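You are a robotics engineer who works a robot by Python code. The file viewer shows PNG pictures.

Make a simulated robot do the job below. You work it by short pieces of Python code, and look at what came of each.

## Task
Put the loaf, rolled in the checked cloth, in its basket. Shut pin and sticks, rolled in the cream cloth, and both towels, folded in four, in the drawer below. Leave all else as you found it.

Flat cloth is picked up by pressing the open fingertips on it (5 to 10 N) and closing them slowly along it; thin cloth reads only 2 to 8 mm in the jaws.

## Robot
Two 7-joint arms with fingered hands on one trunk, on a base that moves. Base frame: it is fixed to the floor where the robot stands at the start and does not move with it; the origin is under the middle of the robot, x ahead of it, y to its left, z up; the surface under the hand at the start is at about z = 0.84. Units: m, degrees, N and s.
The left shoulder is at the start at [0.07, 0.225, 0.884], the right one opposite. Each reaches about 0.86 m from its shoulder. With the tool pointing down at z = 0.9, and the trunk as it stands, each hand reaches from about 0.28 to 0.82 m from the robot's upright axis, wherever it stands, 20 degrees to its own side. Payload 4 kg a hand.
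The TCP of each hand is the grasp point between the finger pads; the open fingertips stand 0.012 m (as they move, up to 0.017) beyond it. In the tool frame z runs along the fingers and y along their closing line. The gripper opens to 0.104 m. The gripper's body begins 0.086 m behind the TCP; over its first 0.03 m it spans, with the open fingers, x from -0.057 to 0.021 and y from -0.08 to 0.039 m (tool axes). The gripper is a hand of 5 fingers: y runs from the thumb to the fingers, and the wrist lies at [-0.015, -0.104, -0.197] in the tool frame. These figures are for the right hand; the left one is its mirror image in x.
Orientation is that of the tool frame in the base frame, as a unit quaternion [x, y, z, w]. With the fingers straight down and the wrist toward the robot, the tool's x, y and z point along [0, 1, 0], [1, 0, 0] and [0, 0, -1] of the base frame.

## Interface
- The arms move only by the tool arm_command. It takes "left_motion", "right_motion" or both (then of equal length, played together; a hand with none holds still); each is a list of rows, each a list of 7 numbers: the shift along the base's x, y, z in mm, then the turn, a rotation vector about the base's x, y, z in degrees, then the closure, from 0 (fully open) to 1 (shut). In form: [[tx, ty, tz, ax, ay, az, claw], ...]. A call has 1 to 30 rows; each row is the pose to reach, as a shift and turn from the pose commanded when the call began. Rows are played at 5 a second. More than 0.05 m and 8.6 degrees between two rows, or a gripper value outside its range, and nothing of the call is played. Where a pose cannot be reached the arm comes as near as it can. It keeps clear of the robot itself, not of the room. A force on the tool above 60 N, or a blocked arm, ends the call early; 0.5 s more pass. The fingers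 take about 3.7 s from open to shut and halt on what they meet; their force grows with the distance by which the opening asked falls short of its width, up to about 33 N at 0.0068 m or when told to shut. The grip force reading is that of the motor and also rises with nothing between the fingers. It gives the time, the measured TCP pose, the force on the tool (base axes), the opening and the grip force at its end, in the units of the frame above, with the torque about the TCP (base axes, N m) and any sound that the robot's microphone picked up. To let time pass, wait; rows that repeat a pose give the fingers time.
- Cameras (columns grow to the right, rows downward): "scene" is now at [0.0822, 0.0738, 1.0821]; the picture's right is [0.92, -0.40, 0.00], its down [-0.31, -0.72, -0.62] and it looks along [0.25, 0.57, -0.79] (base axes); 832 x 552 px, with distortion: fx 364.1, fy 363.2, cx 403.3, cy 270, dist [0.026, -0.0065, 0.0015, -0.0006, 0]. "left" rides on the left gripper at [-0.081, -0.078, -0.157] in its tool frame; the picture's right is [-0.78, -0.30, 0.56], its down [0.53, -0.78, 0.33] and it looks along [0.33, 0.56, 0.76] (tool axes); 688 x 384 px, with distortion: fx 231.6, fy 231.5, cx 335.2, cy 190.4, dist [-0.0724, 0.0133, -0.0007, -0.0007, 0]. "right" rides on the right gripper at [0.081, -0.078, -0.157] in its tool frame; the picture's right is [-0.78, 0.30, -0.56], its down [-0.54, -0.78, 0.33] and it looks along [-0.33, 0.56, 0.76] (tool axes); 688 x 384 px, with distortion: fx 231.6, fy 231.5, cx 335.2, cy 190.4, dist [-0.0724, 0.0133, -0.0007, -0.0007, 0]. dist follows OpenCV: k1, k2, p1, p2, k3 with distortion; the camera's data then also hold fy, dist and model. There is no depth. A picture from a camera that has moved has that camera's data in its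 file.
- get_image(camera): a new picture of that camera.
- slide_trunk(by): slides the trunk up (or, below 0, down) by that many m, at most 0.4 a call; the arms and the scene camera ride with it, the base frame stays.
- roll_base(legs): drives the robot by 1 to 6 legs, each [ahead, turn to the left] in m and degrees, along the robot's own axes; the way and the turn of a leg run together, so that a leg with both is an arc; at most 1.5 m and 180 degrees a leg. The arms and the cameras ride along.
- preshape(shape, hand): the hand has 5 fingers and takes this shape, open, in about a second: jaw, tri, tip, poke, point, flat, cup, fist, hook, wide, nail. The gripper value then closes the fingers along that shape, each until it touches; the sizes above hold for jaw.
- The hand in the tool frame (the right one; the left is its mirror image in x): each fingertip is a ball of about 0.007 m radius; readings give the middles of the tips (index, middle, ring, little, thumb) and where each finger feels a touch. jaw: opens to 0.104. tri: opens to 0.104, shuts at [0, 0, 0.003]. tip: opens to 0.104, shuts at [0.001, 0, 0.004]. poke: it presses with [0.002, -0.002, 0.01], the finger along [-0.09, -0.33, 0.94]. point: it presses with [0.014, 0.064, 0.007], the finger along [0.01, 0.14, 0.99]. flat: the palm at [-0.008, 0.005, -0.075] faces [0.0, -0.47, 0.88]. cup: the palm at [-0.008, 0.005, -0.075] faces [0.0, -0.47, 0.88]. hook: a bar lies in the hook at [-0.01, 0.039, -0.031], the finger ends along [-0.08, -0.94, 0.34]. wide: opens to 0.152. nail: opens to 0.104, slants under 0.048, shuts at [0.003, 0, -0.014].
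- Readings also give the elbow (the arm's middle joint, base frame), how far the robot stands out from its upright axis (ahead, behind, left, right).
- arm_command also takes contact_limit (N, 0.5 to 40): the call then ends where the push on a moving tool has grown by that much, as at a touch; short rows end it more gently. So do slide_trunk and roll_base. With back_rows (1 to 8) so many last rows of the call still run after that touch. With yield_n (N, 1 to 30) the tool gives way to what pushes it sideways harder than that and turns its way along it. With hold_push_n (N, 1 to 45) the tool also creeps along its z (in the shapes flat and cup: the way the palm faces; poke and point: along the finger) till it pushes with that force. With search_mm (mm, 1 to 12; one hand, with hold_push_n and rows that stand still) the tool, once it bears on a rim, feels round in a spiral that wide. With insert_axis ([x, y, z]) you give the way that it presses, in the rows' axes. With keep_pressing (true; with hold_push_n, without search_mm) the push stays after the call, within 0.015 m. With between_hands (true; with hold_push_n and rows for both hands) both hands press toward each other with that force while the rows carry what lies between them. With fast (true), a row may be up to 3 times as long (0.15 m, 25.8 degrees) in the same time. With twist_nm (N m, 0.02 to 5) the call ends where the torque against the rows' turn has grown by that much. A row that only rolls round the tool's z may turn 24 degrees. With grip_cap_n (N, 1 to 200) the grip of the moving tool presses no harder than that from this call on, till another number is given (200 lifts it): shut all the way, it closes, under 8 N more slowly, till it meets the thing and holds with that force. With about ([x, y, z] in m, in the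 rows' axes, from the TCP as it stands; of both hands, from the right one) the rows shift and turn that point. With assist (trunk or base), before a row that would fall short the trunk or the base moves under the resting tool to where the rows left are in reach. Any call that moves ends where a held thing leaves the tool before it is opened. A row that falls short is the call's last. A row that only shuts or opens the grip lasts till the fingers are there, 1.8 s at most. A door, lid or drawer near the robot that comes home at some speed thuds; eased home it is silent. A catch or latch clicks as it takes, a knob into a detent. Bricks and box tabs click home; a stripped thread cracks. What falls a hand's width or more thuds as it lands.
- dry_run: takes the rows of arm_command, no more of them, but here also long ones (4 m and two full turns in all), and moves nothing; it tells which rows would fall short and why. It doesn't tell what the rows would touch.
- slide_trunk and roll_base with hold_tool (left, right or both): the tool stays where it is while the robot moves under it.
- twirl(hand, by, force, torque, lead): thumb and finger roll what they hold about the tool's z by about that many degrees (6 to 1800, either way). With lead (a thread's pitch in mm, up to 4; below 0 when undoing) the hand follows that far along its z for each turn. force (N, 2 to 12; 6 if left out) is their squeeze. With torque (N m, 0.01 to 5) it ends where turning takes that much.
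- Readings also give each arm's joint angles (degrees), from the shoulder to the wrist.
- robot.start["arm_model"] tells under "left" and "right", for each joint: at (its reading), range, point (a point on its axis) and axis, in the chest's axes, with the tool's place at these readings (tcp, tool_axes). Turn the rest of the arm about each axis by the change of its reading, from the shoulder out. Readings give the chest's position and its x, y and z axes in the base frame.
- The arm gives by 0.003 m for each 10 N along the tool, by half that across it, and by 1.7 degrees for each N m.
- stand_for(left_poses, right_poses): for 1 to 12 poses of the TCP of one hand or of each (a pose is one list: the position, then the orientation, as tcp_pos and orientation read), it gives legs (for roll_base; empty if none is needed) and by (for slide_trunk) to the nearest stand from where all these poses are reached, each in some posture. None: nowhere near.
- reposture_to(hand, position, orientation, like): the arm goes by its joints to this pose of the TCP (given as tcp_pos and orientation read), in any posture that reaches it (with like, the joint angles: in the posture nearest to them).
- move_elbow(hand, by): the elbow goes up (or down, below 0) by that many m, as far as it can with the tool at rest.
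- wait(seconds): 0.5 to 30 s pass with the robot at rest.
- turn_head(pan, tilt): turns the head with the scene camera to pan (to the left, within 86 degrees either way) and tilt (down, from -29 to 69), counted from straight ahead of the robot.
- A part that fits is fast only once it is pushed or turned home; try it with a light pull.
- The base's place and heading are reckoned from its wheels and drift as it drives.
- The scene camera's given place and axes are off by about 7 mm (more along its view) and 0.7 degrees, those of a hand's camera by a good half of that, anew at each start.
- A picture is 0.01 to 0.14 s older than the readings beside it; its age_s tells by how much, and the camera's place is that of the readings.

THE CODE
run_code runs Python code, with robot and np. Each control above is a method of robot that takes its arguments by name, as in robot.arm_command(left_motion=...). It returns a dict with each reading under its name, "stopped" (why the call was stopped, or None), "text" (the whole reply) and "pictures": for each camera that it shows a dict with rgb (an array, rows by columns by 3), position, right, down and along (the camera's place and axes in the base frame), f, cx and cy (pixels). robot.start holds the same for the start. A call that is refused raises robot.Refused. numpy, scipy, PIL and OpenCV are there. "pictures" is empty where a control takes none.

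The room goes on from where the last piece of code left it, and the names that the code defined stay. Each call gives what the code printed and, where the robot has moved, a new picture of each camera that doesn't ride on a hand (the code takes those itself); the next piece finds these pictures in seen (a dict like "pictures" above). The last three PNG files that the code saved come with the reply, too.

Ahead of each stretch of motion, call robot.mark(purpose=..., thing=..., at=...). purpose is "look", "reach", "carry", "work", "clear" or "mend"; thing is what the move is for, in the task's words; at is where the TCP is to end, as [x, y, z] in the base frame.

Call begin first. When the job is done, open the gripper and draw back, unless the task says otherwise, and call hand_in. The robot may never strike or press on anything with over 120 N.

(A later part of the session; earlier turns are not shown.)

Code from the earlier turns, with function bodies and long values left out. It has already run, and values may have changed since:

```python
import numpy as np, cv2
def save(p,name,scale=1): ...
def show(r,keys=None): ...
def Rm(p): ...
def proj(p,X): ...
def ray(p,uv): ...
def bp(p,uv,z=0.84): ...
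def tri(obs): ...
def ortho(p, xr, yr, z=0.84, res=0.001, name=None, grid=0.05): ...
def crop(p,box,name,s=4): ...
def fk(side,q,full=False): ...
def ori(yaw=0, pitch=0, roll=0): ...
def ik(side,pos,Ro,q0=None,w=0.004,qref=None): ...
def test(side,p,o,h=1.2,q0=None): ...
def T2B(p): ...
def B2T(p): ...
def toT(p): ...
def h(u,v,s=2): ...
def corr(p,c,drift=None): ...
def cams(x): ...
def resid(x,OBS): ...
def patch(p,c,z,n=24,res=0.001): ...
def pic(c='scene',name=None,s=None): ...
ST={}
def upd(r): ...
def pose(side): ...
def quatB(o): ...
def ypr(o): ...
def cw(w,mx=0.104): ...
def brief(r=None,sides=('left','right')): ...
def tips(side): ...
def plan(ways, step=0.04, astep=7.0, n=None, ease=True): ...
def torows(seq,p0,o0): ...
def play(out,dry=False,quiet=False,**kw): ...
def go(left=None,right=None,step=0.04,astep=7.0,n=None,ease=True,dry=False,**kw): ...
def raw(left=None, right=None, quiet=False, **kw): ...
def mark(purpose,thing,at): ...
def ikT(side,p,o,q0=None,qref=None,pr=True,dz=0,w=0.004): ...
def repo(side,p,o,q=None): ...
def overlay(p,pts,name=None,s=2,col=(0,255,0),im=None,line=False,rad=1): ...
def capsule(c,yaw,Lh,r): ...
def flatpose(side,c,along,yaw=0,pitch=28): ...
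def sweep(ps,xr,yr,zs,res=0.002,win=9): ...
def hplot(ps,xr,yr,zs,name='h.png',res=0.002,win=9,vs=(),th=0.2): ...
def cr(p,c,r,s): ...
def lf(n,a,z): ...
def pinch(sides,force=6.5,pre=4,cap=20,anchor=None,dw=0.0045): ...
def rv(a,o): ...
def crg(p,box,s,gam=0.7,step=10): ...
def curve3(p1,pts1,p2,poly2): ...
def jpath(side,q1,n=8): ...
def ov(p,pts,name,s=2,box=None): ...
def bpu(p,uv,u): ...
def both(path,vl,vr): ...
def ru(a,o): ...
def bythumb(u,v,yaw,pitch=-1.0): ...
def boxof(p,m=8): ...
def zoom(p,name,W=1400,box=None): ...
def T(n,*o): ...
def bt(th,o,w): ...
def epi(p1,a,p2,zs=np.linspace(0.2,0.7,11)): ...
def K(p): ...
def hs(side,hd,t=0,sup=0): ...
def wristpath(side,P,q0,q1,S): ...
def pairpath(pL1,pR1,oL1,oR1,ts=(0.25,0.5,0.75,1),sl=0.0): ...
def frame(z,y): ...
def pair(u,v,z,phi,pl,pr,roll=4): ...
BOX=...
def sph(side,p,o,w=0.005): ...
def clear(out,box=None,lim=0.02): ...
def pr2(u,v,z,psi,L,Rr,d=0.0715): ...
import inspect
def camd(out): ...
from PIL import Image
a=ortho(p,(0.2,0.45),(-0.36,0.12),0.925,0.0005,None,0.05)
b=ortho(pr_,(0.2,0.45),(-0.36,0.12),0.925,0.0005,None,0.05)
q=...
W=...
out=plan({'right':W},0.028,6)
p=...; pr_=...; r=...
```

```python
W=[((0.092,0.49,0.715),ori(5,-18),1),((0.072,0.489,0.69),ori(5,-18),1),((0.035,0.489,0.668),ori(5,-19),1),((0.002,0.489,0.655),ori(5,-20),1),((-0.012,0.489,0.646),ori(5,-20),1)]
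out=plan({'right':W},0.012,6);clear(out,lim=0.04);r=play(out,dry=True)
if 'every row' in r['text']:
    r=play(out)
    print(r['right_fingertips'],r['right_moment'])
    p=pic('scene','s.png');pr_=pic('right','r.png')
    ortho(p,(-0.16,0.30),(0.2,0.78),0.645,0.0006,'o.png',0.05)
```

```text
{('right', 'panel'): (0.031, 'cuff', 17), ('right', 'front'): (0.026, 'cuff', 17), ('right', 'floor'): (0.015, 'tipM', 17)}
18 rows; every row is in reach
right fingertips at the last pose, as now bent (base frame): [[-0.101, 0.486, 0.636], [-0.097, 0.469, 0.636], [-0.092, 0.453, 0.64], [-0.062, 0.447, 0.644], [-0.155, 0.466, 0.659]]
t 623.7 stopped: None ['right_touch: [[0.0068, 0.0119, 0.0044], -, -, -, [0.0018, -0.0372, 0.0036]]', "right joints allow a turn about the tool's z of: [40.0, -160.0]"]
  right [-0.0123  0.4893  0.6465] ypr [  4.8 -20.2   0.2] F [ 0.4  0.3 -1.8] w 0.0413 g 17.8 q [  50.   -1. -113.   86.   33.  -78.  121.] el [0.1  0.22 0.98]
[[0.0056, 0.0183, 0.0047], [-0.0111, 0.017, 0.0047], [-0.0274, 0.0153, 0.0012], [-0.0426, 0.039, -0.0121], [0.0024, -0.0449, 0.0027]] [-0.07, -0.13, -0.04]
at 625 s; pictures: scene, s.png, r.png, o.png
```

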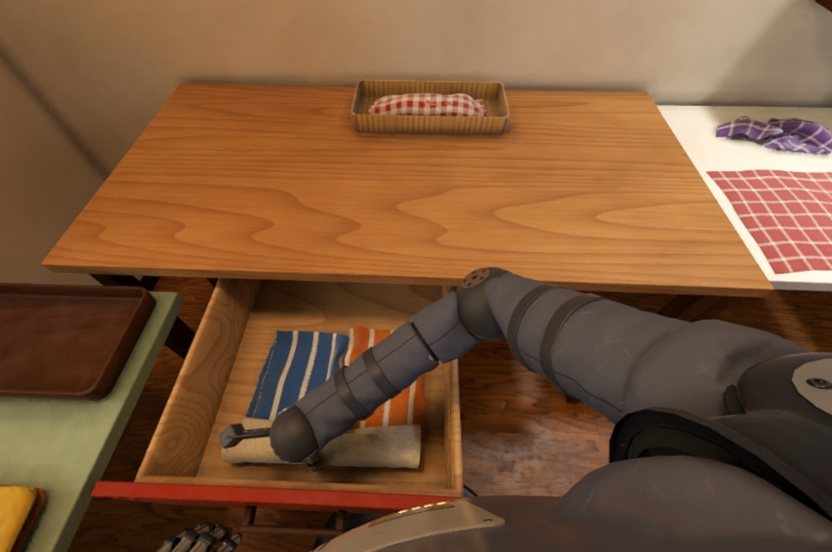

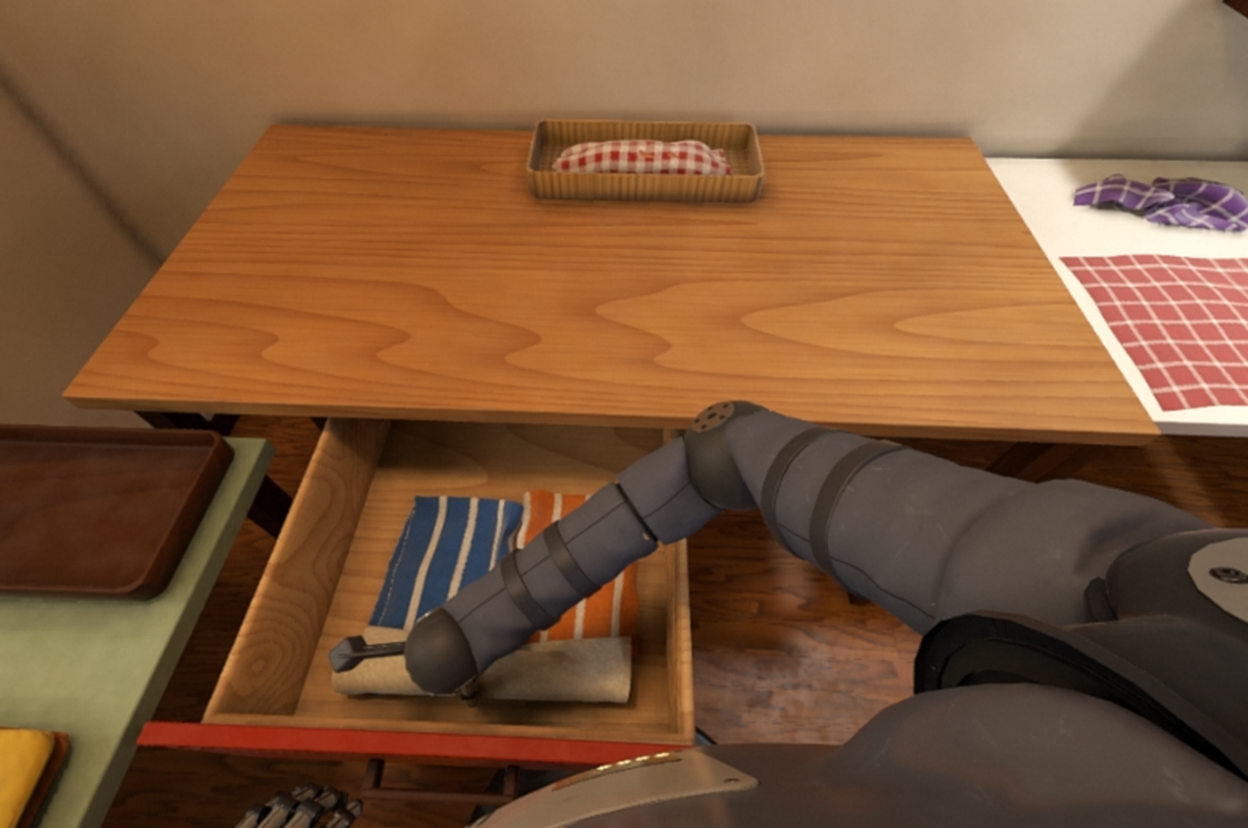

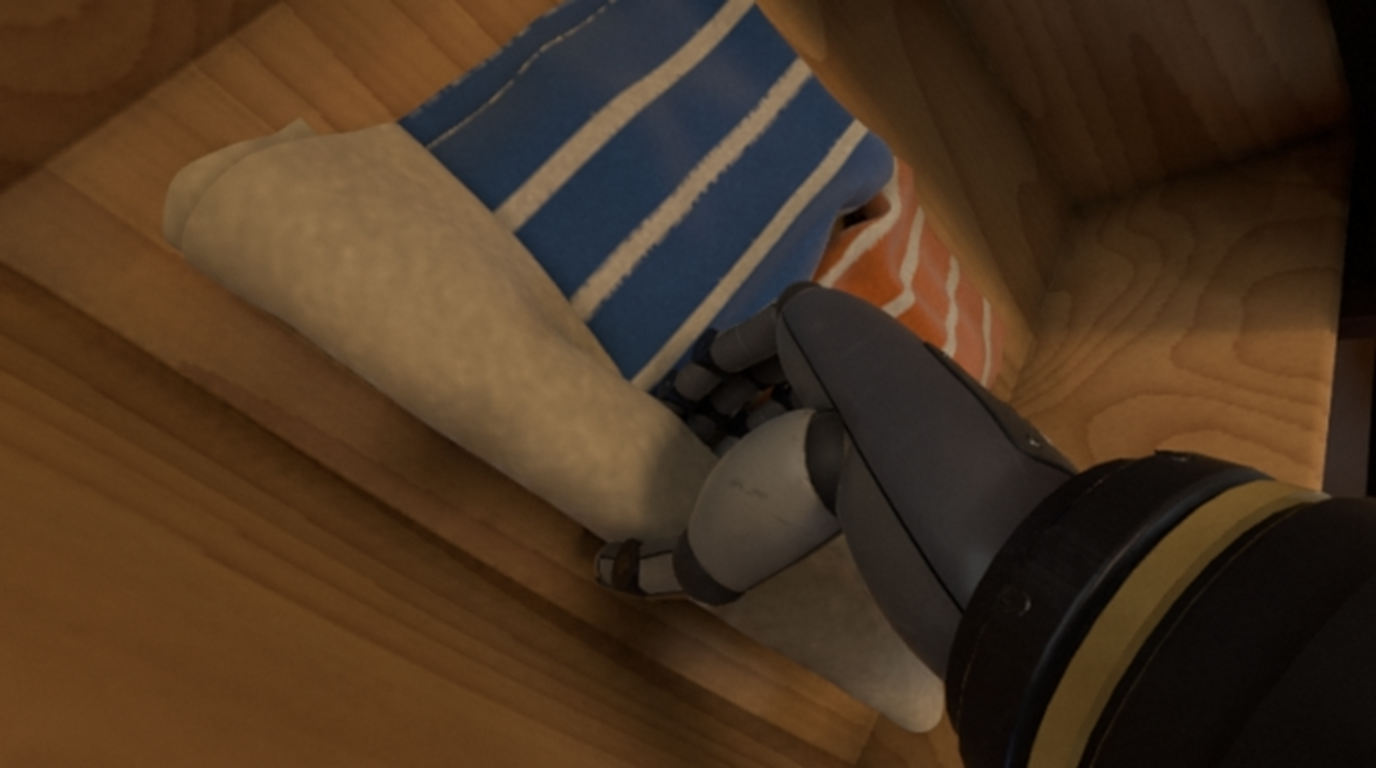

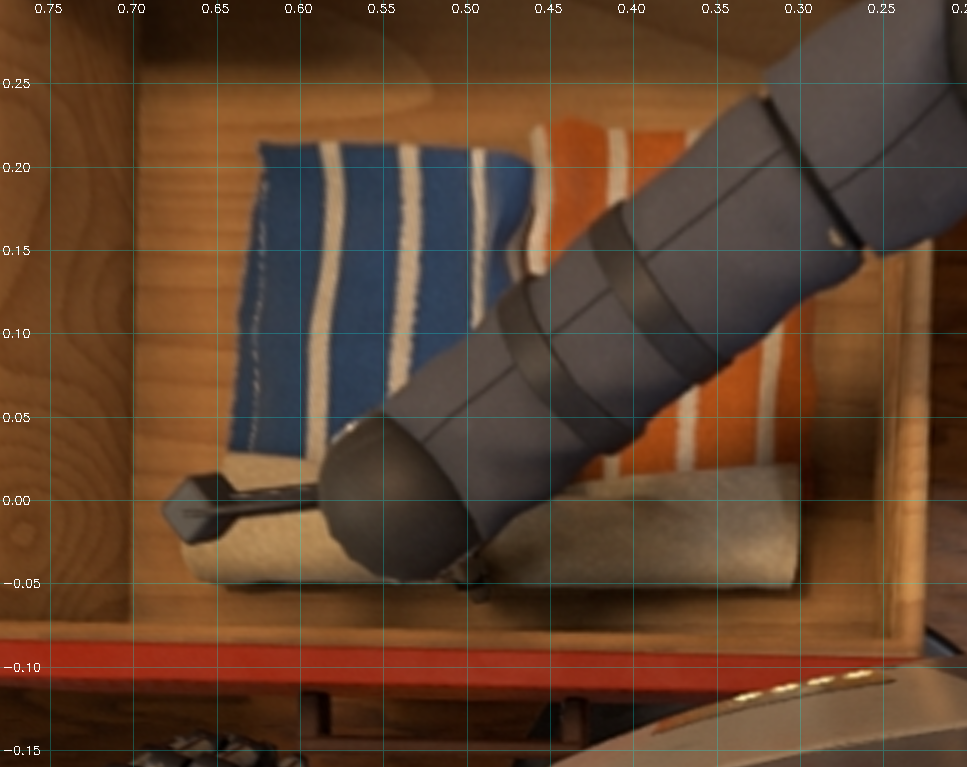

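```python
mark('clear','cream roll with pin and sticks',(0.22,0.03,0.98))
rows=[[0,0,-0.003,1],[-0.001,0,-0.003,cw(0.047)],[-0.002,0,-0.003,cw(0.053)],[-0.005,0,-0.002,cw(0.058)],[-0.007,0,-0.001,cw(0.063)],[-0.009,0,0.001,cw(0.068)],[-0.010,0,0.002,cw(0.068)],[-0.011,0,0.005,cw(0.068)],[-0.011,0,0.012,cw(0.068)],[-0.010,0,0.024,cw(0.068)],[-0.007,0,0.04,cw(0.068)],[-0.003,0,0.058,cw(0.068)]]
r=raw(right=rows)
print(r['right_fingertips'])
p=pic('scene','s.png');pr_=pic('right','r.png')
```

```text
t 627.5 stopped: None ["right joints allow a turn about the tool's z of: [60.0, -180.0]"]
  right [-0.0159  0.4891  0.7046] ypr [  4.8 -20.3   0.3] F [ 0.5 -1.2 -1. ] w 0.0694 g 0.0 q [  52.    1. -107.   96.   34.  -88.  120.] el [0.11 0.21 0.99]
[[0.0059, 0.041, 0.0041], [-0.0113, 0.0405, 0.0039], [-0.0264, 0.0415, 0.0003], [-0.0426, 0.0425, -0.0119], [0.0006, -0.0427, 0.0028]]
at 628 s; pictures: scene, s.png, r.png
```

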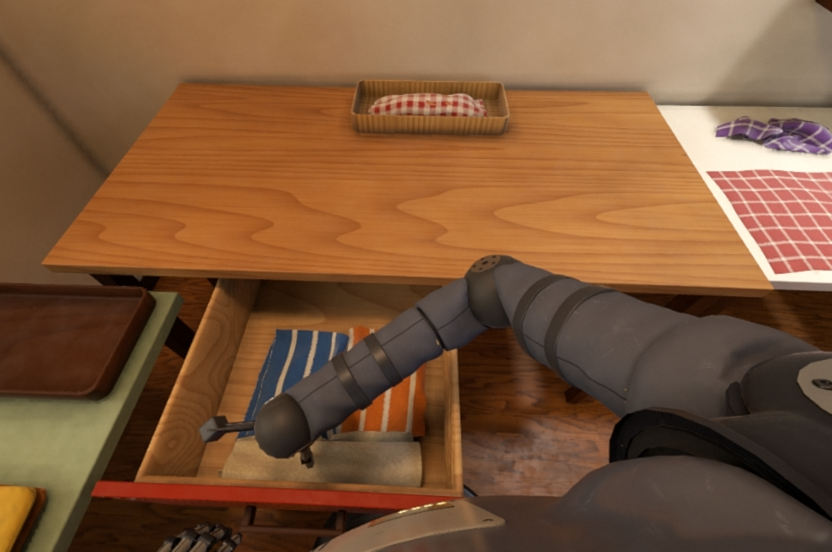

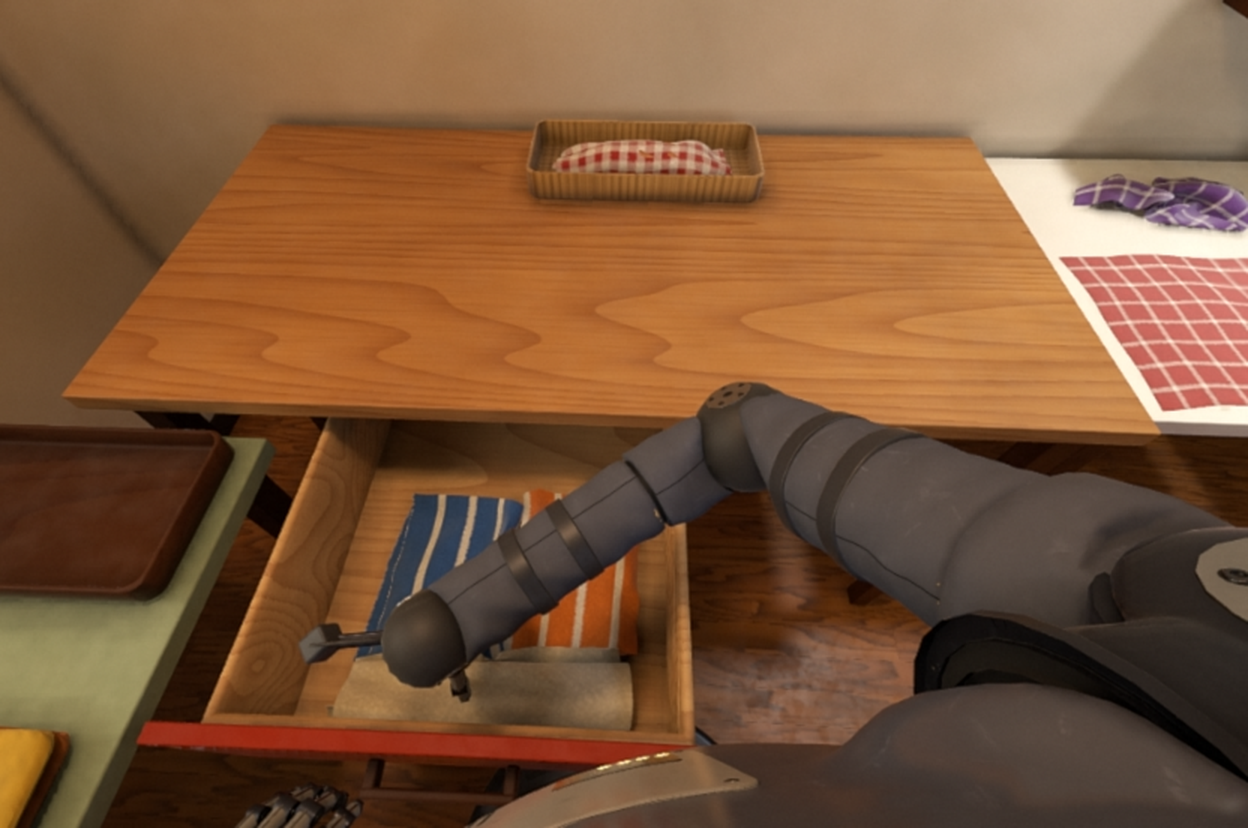

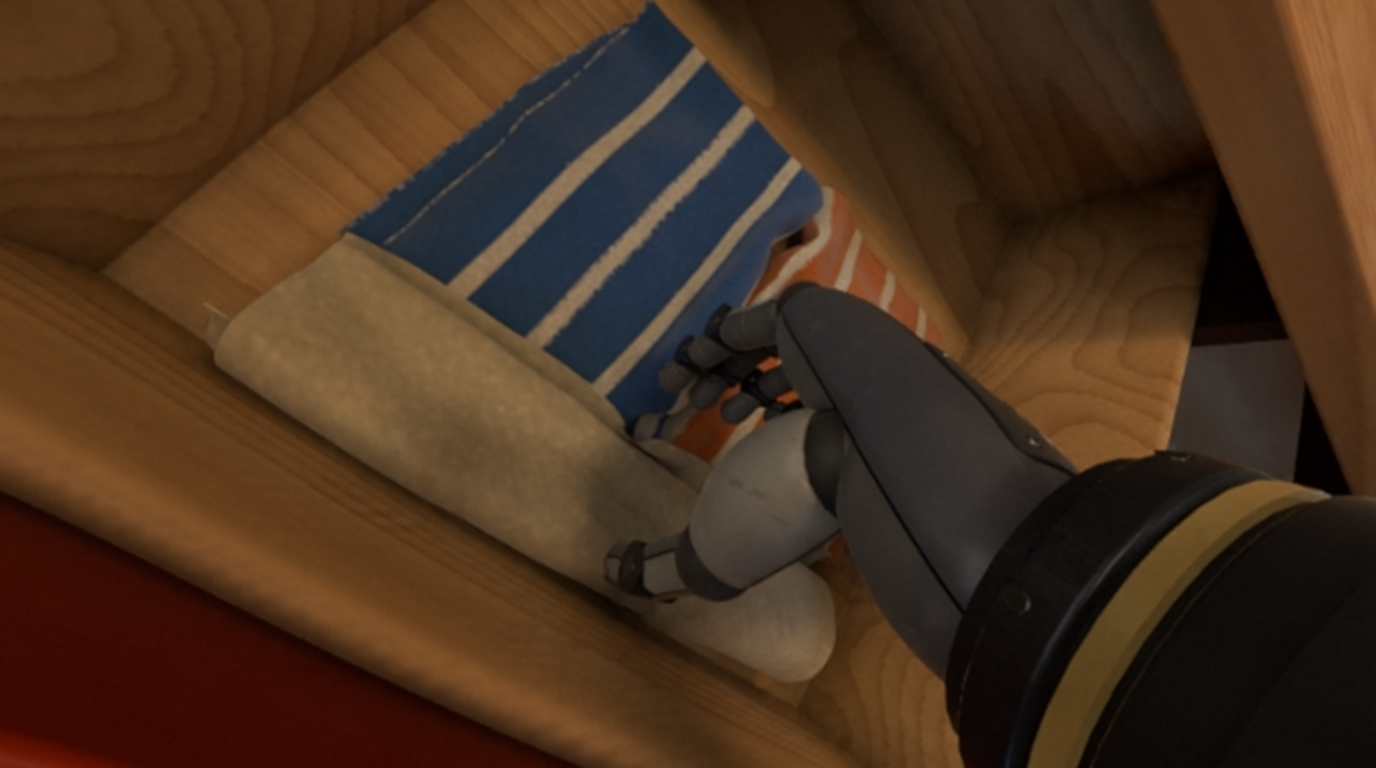

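```python
W=[((0.02,0.47,0.79),ori(6,-17),cw(0.075)),((0.09,0.40,0.89),ori(10,-10),cw(0.085)),((0.17,0.24,0.95),ori(14,-3),cw(0.095)),((0.235,0.04,0.97),ori(12,4),0)]
out=plan({'right':W},0.04,7);clear(out,lim=0.04);r=play(out,dry=True)
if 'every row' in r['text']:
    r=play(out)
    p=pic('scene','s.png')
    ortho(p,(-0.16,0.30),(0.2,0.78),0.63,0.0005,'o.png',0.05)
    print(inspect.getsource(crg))
```

```text
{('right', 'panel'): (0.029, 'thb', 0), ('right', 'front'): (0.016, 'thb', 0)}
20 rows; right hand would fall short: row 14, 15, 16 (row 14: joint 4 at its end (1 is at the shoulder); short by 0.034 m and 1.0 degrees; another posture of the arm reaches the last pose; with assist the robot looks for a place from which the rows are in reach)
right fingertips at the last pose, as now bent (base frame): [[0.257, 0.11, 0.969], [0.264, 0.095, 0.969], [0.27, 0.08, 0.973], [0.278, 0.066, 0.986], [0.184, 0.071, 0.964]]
at 629 s; pictures: scene
```

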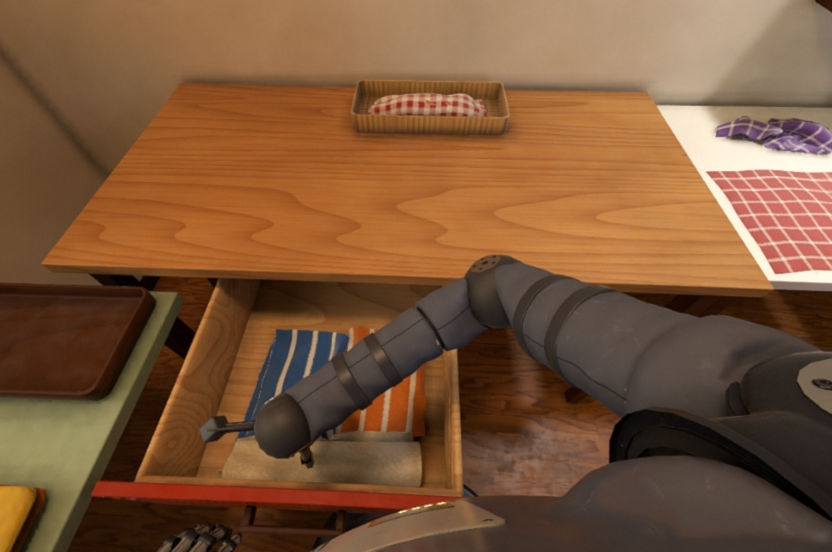

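```python
W=[((0.025,0.475,0.79),ori(6,-17),cw(0.072)),((0.11,0.41,0.885),ori(10,-12),cw(0.085)),((0.215,0.26,0.945),ori(14,-6),cw(0.095)),((0.275,0.05,0.965),ori(12,0),0)]
out=plan({'right':W},0.04,7);clear(out,lim=0.04);r=play(out,dry=True)
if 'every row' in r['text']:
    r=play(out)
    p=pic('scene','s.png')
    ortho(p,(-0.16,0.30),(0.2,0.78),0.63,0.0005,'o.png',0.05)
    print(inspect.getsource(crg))
```

```text
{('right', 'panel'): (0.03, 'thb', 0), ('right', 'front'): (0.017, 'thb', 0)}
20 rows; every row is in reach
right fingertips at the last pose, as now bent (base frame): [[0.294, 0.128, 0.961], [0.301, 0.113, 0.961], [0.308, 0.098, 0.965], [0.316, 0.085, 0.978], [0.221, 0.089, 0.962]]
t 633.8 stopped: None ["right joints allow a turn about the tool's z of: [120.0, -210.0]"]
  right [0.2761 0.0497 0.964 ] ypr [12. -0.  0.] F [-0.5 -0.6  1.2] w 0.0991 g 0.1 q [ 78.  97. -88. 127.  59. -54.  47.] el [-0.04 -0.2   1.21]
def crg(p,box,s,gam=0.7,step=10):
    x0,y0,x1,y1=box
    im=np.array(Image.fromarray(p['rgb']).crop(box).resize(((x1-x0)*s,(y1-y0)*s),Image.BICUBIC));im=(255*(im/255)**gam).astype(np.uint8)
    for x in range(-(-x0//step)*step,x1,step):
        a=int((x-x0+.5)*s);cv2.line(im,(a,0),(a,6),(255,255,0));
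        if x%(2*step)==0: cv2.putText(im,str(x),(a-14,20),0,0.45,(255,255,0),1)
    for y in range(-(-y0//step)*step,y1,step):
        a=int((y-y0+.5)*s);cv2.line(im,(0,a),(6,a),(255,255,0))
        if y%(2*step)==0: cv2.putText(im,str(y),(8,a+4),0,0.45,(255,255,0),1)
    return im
at 634 s; pictures: scene, s.png, o.png
```

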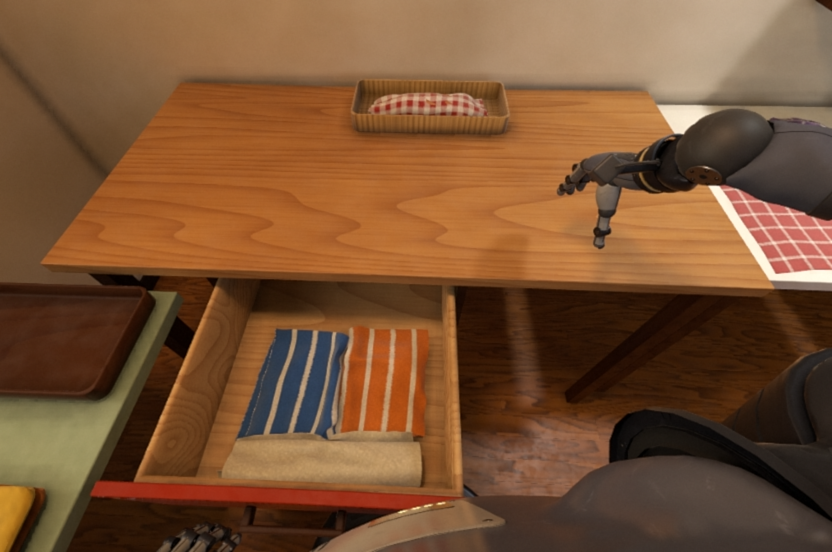

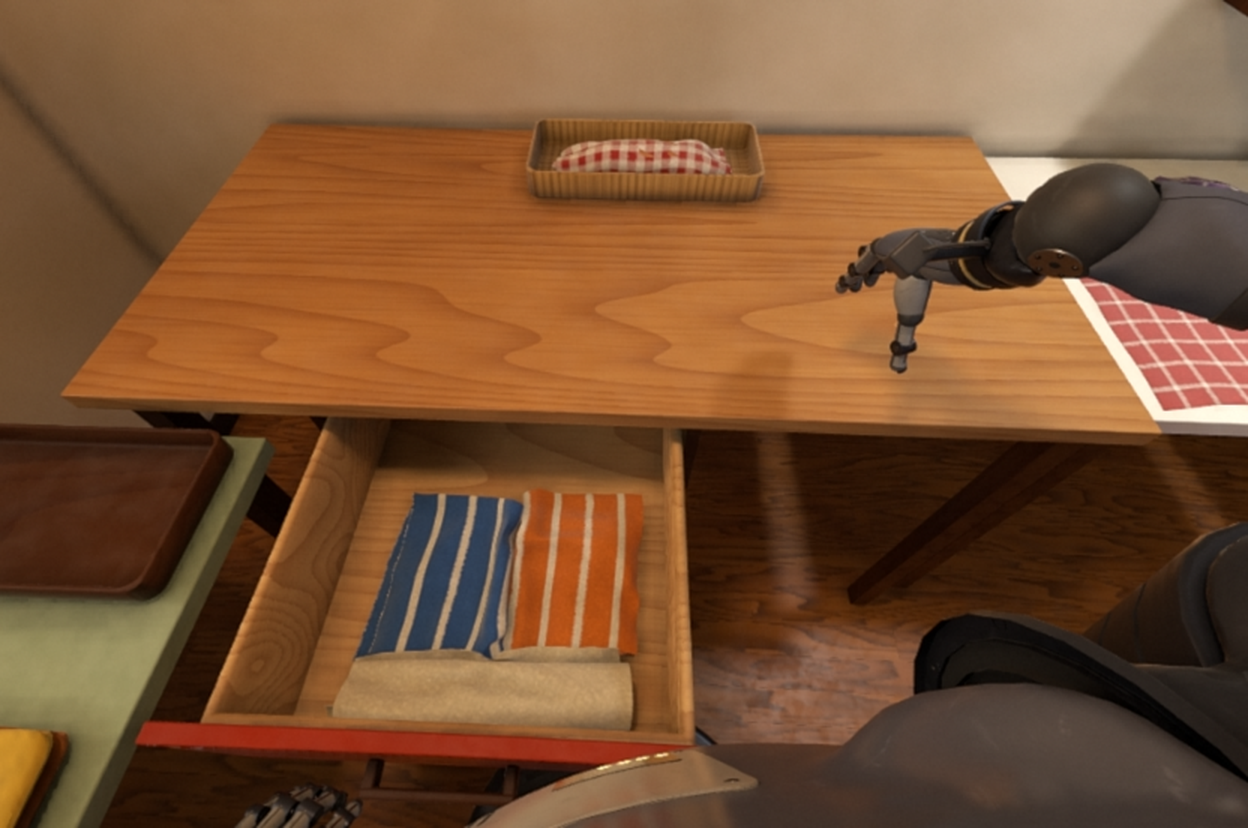

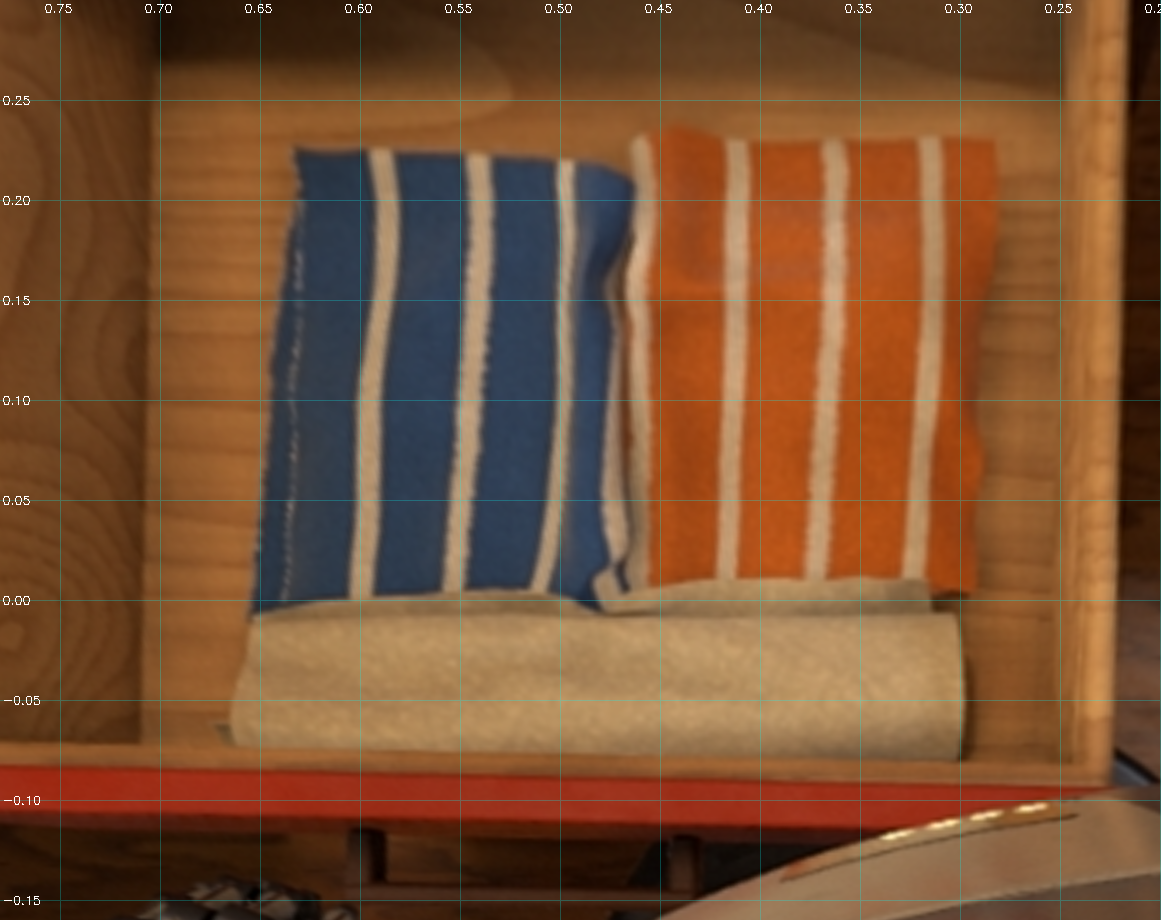

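```python
ortho(p,(-0.2,0.30),(0.2,0.8),0.805,0.0006,'o.png',0.05)
o1=ori(-20,58)
W=[((-0.152,0.56,0.755),ori(-22,56),1),((-0.135,0.56,0.746),o1,1),((-0.05,0.56,0.746),o1,1),((0.10,0.56,0.746),ori(-17,59),1),((0.205,0.56,0.746),ori(-14,60),1),((0.245,0.56,0.746),ori(-14,60),1)]
out=plan({'left':W},0.02,7);clear(out,{k:BOX[k] for k in ['counter','green']},lim=0.06);r=play(out,dry=True)
q=np.array(ST['left_joint angles'])
for w in W: q=ikT('left',np.array(w[0]),w[1],q,qref=q)
print(np.round(tips('left'),4) if callable(tips) else None)
tp=np.array(ST['left_fingertips'])
for o in (o1,ori(-14,60)): print(np.round((o@tp.T).T,4))
```

```text
{('left', 'counter'): (0.009, 'knL', 25)}
26 rows; every row is in reach
left fingertips at the last pose, as now bent (base frame): [[0.129, 0.592, 0.749], [0.129, 0.609, 0.747], [0.126, 0.625, 0.749], [0.117, 0.641, 0.757], [0.123, 0.598, 0.741]]
left [-0.152  0.56   0.755] [  18.   63. -120.   99. -119.  -84.  145.] err 0.000 0.0 elbow [-0.33  0.82  1.04]
left [-0.135  0.56   0.746] [  17.   59. -118.   96. -117.  -86.  145.] err 0.000 0.0 elbow [-0.32  0.81  1.02]
left [-0.05   0.56   0.746] [  25.   57. -115.   97. -112.  -76.  148.] err 0.000 0.0 elbow [-0.29  0.82  1.02]
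left [0.1   0.56  0.746] [  35.   47. -107.   89. -101.  -65.  152.] err 0.000 0.0 elbow [-0.22  0.8   1.  ]
left [0.205 0.56  0.746] [  40.   36. -103.   76.  -96.  -59.  155.] err 0.000 0.0 elbow [-0.17  0.76  0.98]
left [0.245 0.56  0.746] [  42.   31. -102.   69.  -96.  -57.  159.] err 0.000 0.0 elbow [-0.14  0.75  0.98]
[[-0.1584  0.5518  0.7831]
 [-0.1514  0.5679  0.7812]
 [-0.1479  0.5835  0.7841]
 [-0.1489  0.601   0.7929]
 [-0.1624  0.5605  0.776 ]]
[[ 0.0038 -0.0081  0.0033]
 [ 0.0092  0.0086  0.0013]
 [ 0.0108  0.0246  0.0036]
 [ 0.0073  0.0423  0.0114]
 [-0.0004 -0.0001 -0.0046]]
[[ 0.0045 -0.0076  0.0035]
 [ 0.0082  0.0095  0.0015]
 [ 0.0081  0.0256  0.0037]
 [ 0.0024  0.0429  0.0111]
 [-0.0003 -0.0001 -0.0046]]
at 634 s; pictures: scene, o.png
```

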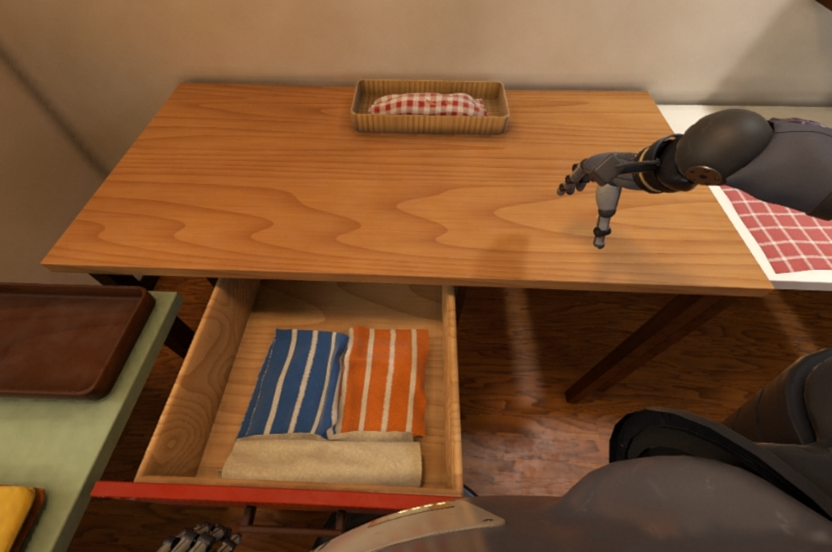

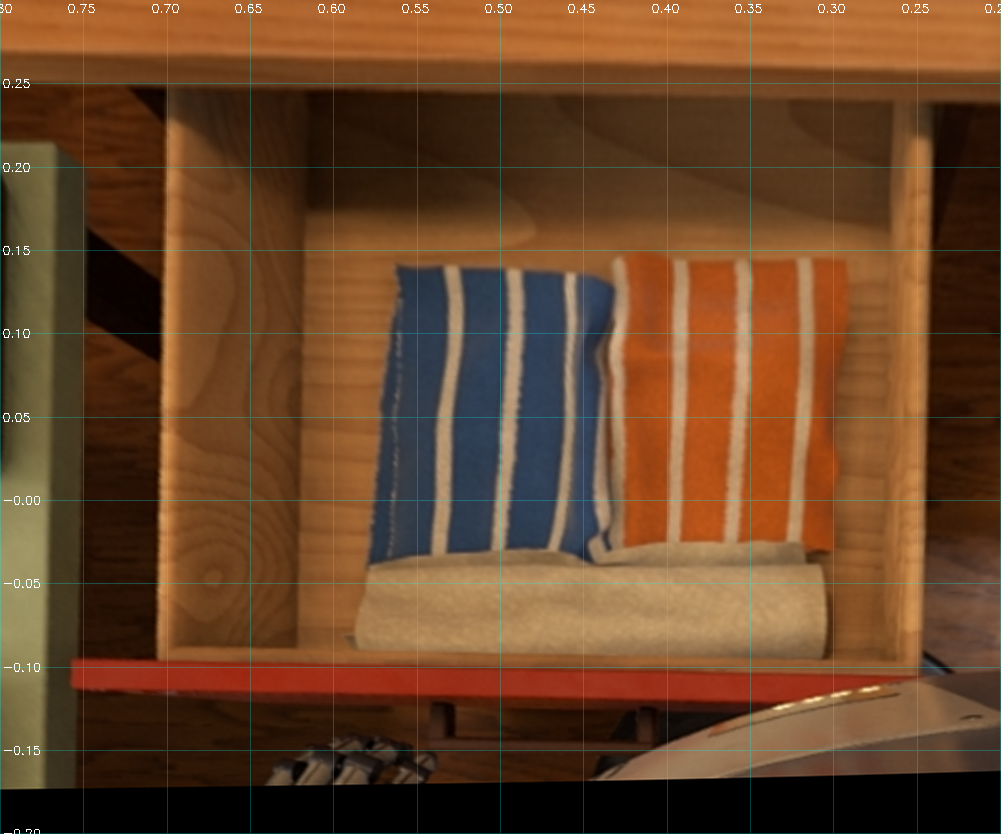

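```python
mark('work','drawer: push it shut',(0.236,0.554,0.746))
o0=pose('left')[1]
rows=[(np.array([-0.159,0.56,0.773]),ori(-25,53),1),(np.array([-0.154,0.56,0.761]),ori(-23,55),1),(np.array([-0.147,0.56,0.751]),ori(-21,57),1),(np.array([-0.140,0.56,0.747]),o1,1)]
st=[0.005,0.005,0.006,0.008,0.011,0.014,0.017]+[0.019]*12+[0.017,0.014,0.011,0.009,0.007]
us=-0.140+np.cumsum(st);print(us[-1],len(us)+4)
for u in us:
    f=(u+0.14)/0.376
    rows.append((np.array([u,0.56-0.006*f,0.746]),ori(-20+6*f,58+2*f),1))
out={'left':rows};r=play(out,dry=True)
if 'every row' in r['text']:
    r=play(out)
    print([l for l in r['text'].split('\n') if 'sound' in l.lower() or 'touch' in l.lower()])
    p=pic('scene','s.png');pl=pic('left','l.png')
```

```text
0.21200000000000002 28
28 rows; every row is in reach
left fingertips at the last pose, as now bent (base frame): [[0.098, 0.58, 0.749], [0.098, 0.597, 0.747], [0.095, 0.613, 0.749], [0.086, 0.628, 0.757], [0.091, 0.586, 0.741]]
t 639.8 stopped: None ['left_touch: [-, [0.0127, 0.0205, 0.0], [0.032, 0.0064, 0.0036], -, -]', "left joints allow a turn about the tool's z of: [140.0, -210.0]"]
  left [0.2065 0.5514 0.7465] ypr [-14.8  59.6  -0.1] F [-9.8 -2.1  2.5] w 0.0 g 2.9 q [  40.   35. -104.   76.  -95.  -59.  155.] el [-0.16  0.76  0.99]
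['left_touch: [-, [0.0127, 0.0205, 0.0], [0.032, 0.0064, 0.0036], -, -]']
at 641 s; pictures: scene, s.png, l.png
```

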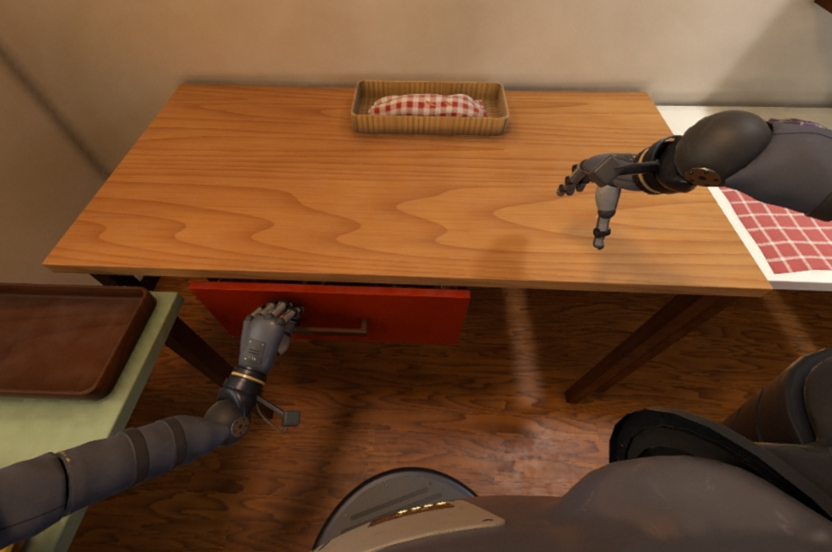

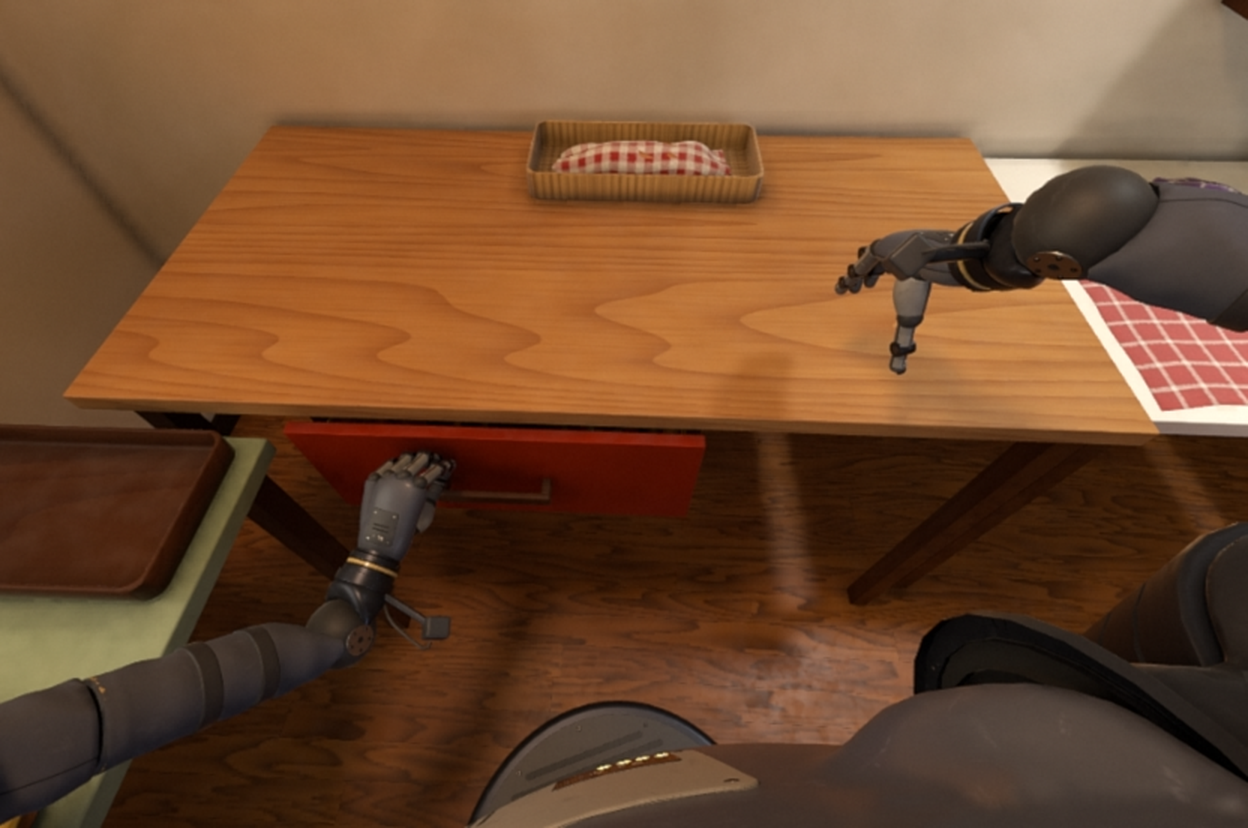

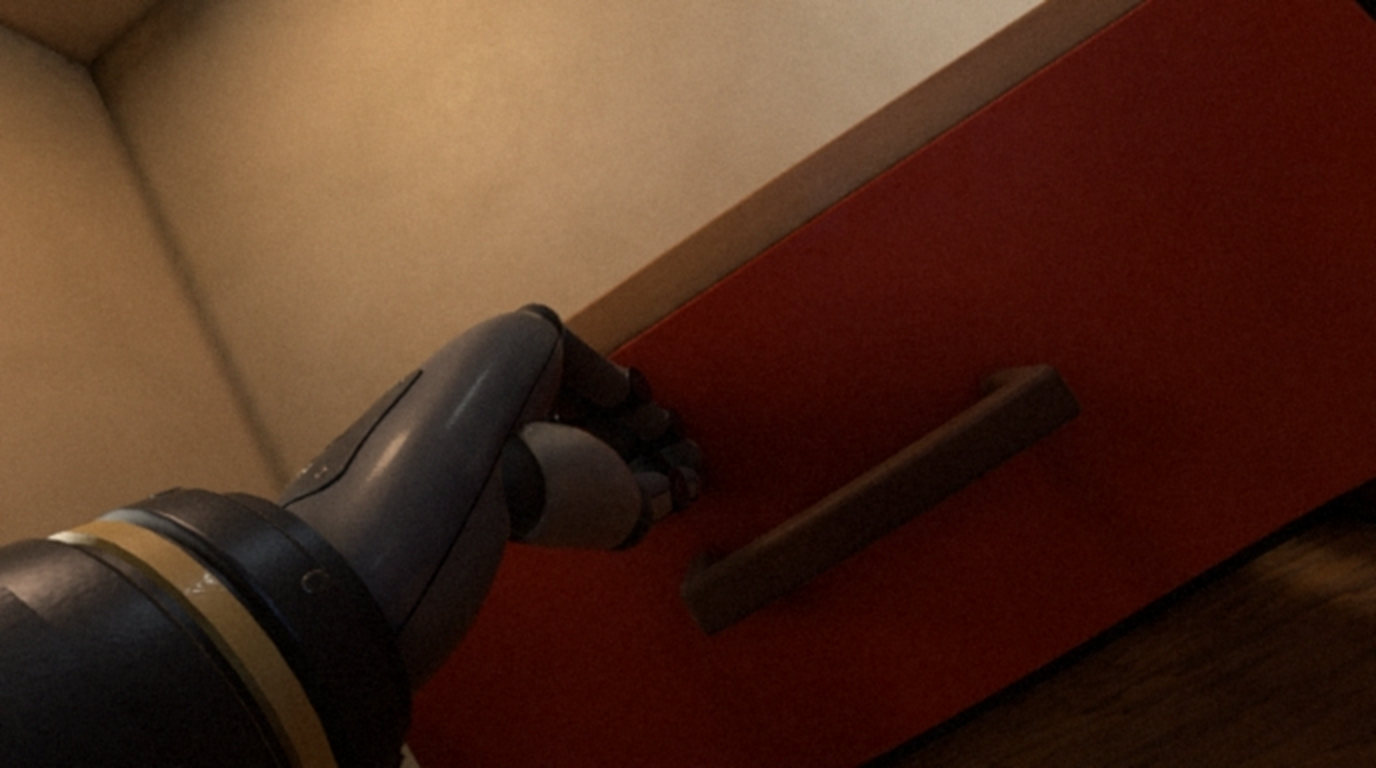

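```python
r=raw(left=[[0.004*i,0,0,1] for i in range(1,12)],contact_limit=12)
print(r['text'][:700])
p=pic('scene','s.png');pl=pic('left','l.png')
```

```text
t 645.1 stopped: stopped in row 11 (left hand): the force on the tool changed by as much as was asked; the commanded pose now lies on the row's line, as far along as the tool got ['left_touch: [-, [0.0128, 0.0202, 0.0], [0.0317, 0.0055, 0.0031], -, -]', "left joints allow a turn about the tool's z of: [140.0, -210.0]", 'heard: thud', "stopped in row 11 (left hand): the force on the tool changed by as much as was asked; the commanded pose now lies on the row's line, as far along as the tool got"]
  left [0.2366 0.5524 0.7467] ypr [-14.5  59.8   0. ] F [-3.8  0.2  1.5] w 0.0 g 3.3 q [  42.   32. -102.   71.  -95.  -57.  158.] el [-0.14  0.75  0.98]
time_s: 645.1
left_tcp_pos: [0.1166, 0.5895, 0.7467]
left_orientation: [0.626, 0.599, 0.345, 0.36]
left_ft_force: [-3.8, -0.6, 1.5]
left_moment: [0.23, -0.01, 0.06]
left_gripper_width: 0.0
left_grip_force: 3.3
left_shape: jaw
left_fingertips: [[-0.0058, 0.0054, 0.0039], [0.0103, 0.0002, 0.0019], [0.0278, 0.0012, -0.0013], [0.0422, 0.0056, -0.0125], [0.0006, -0.0065, 0.002]]
left_touch: [-, [0.0128, 0.0202, 0.0], [0.0317, 0.0055, 0.0031], -, -]
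left_joint angles: [41.6, 31.5, -102.5, 70.7, -95.2, -56.9, 157.8]
left_elbow: [-0.297, 0.703, 0.983]
right_tcp_pos: [0.2583, 0.1056, 0.9653]
right_orientation: [0.545, 0.839, 0.001, 0.0]
right_ft_force: [-0.2, -0.9, 0.4]
right_moment: [-0.14, 0.06, -0
at 646 s; pictures: scene, s.png, l.png
```

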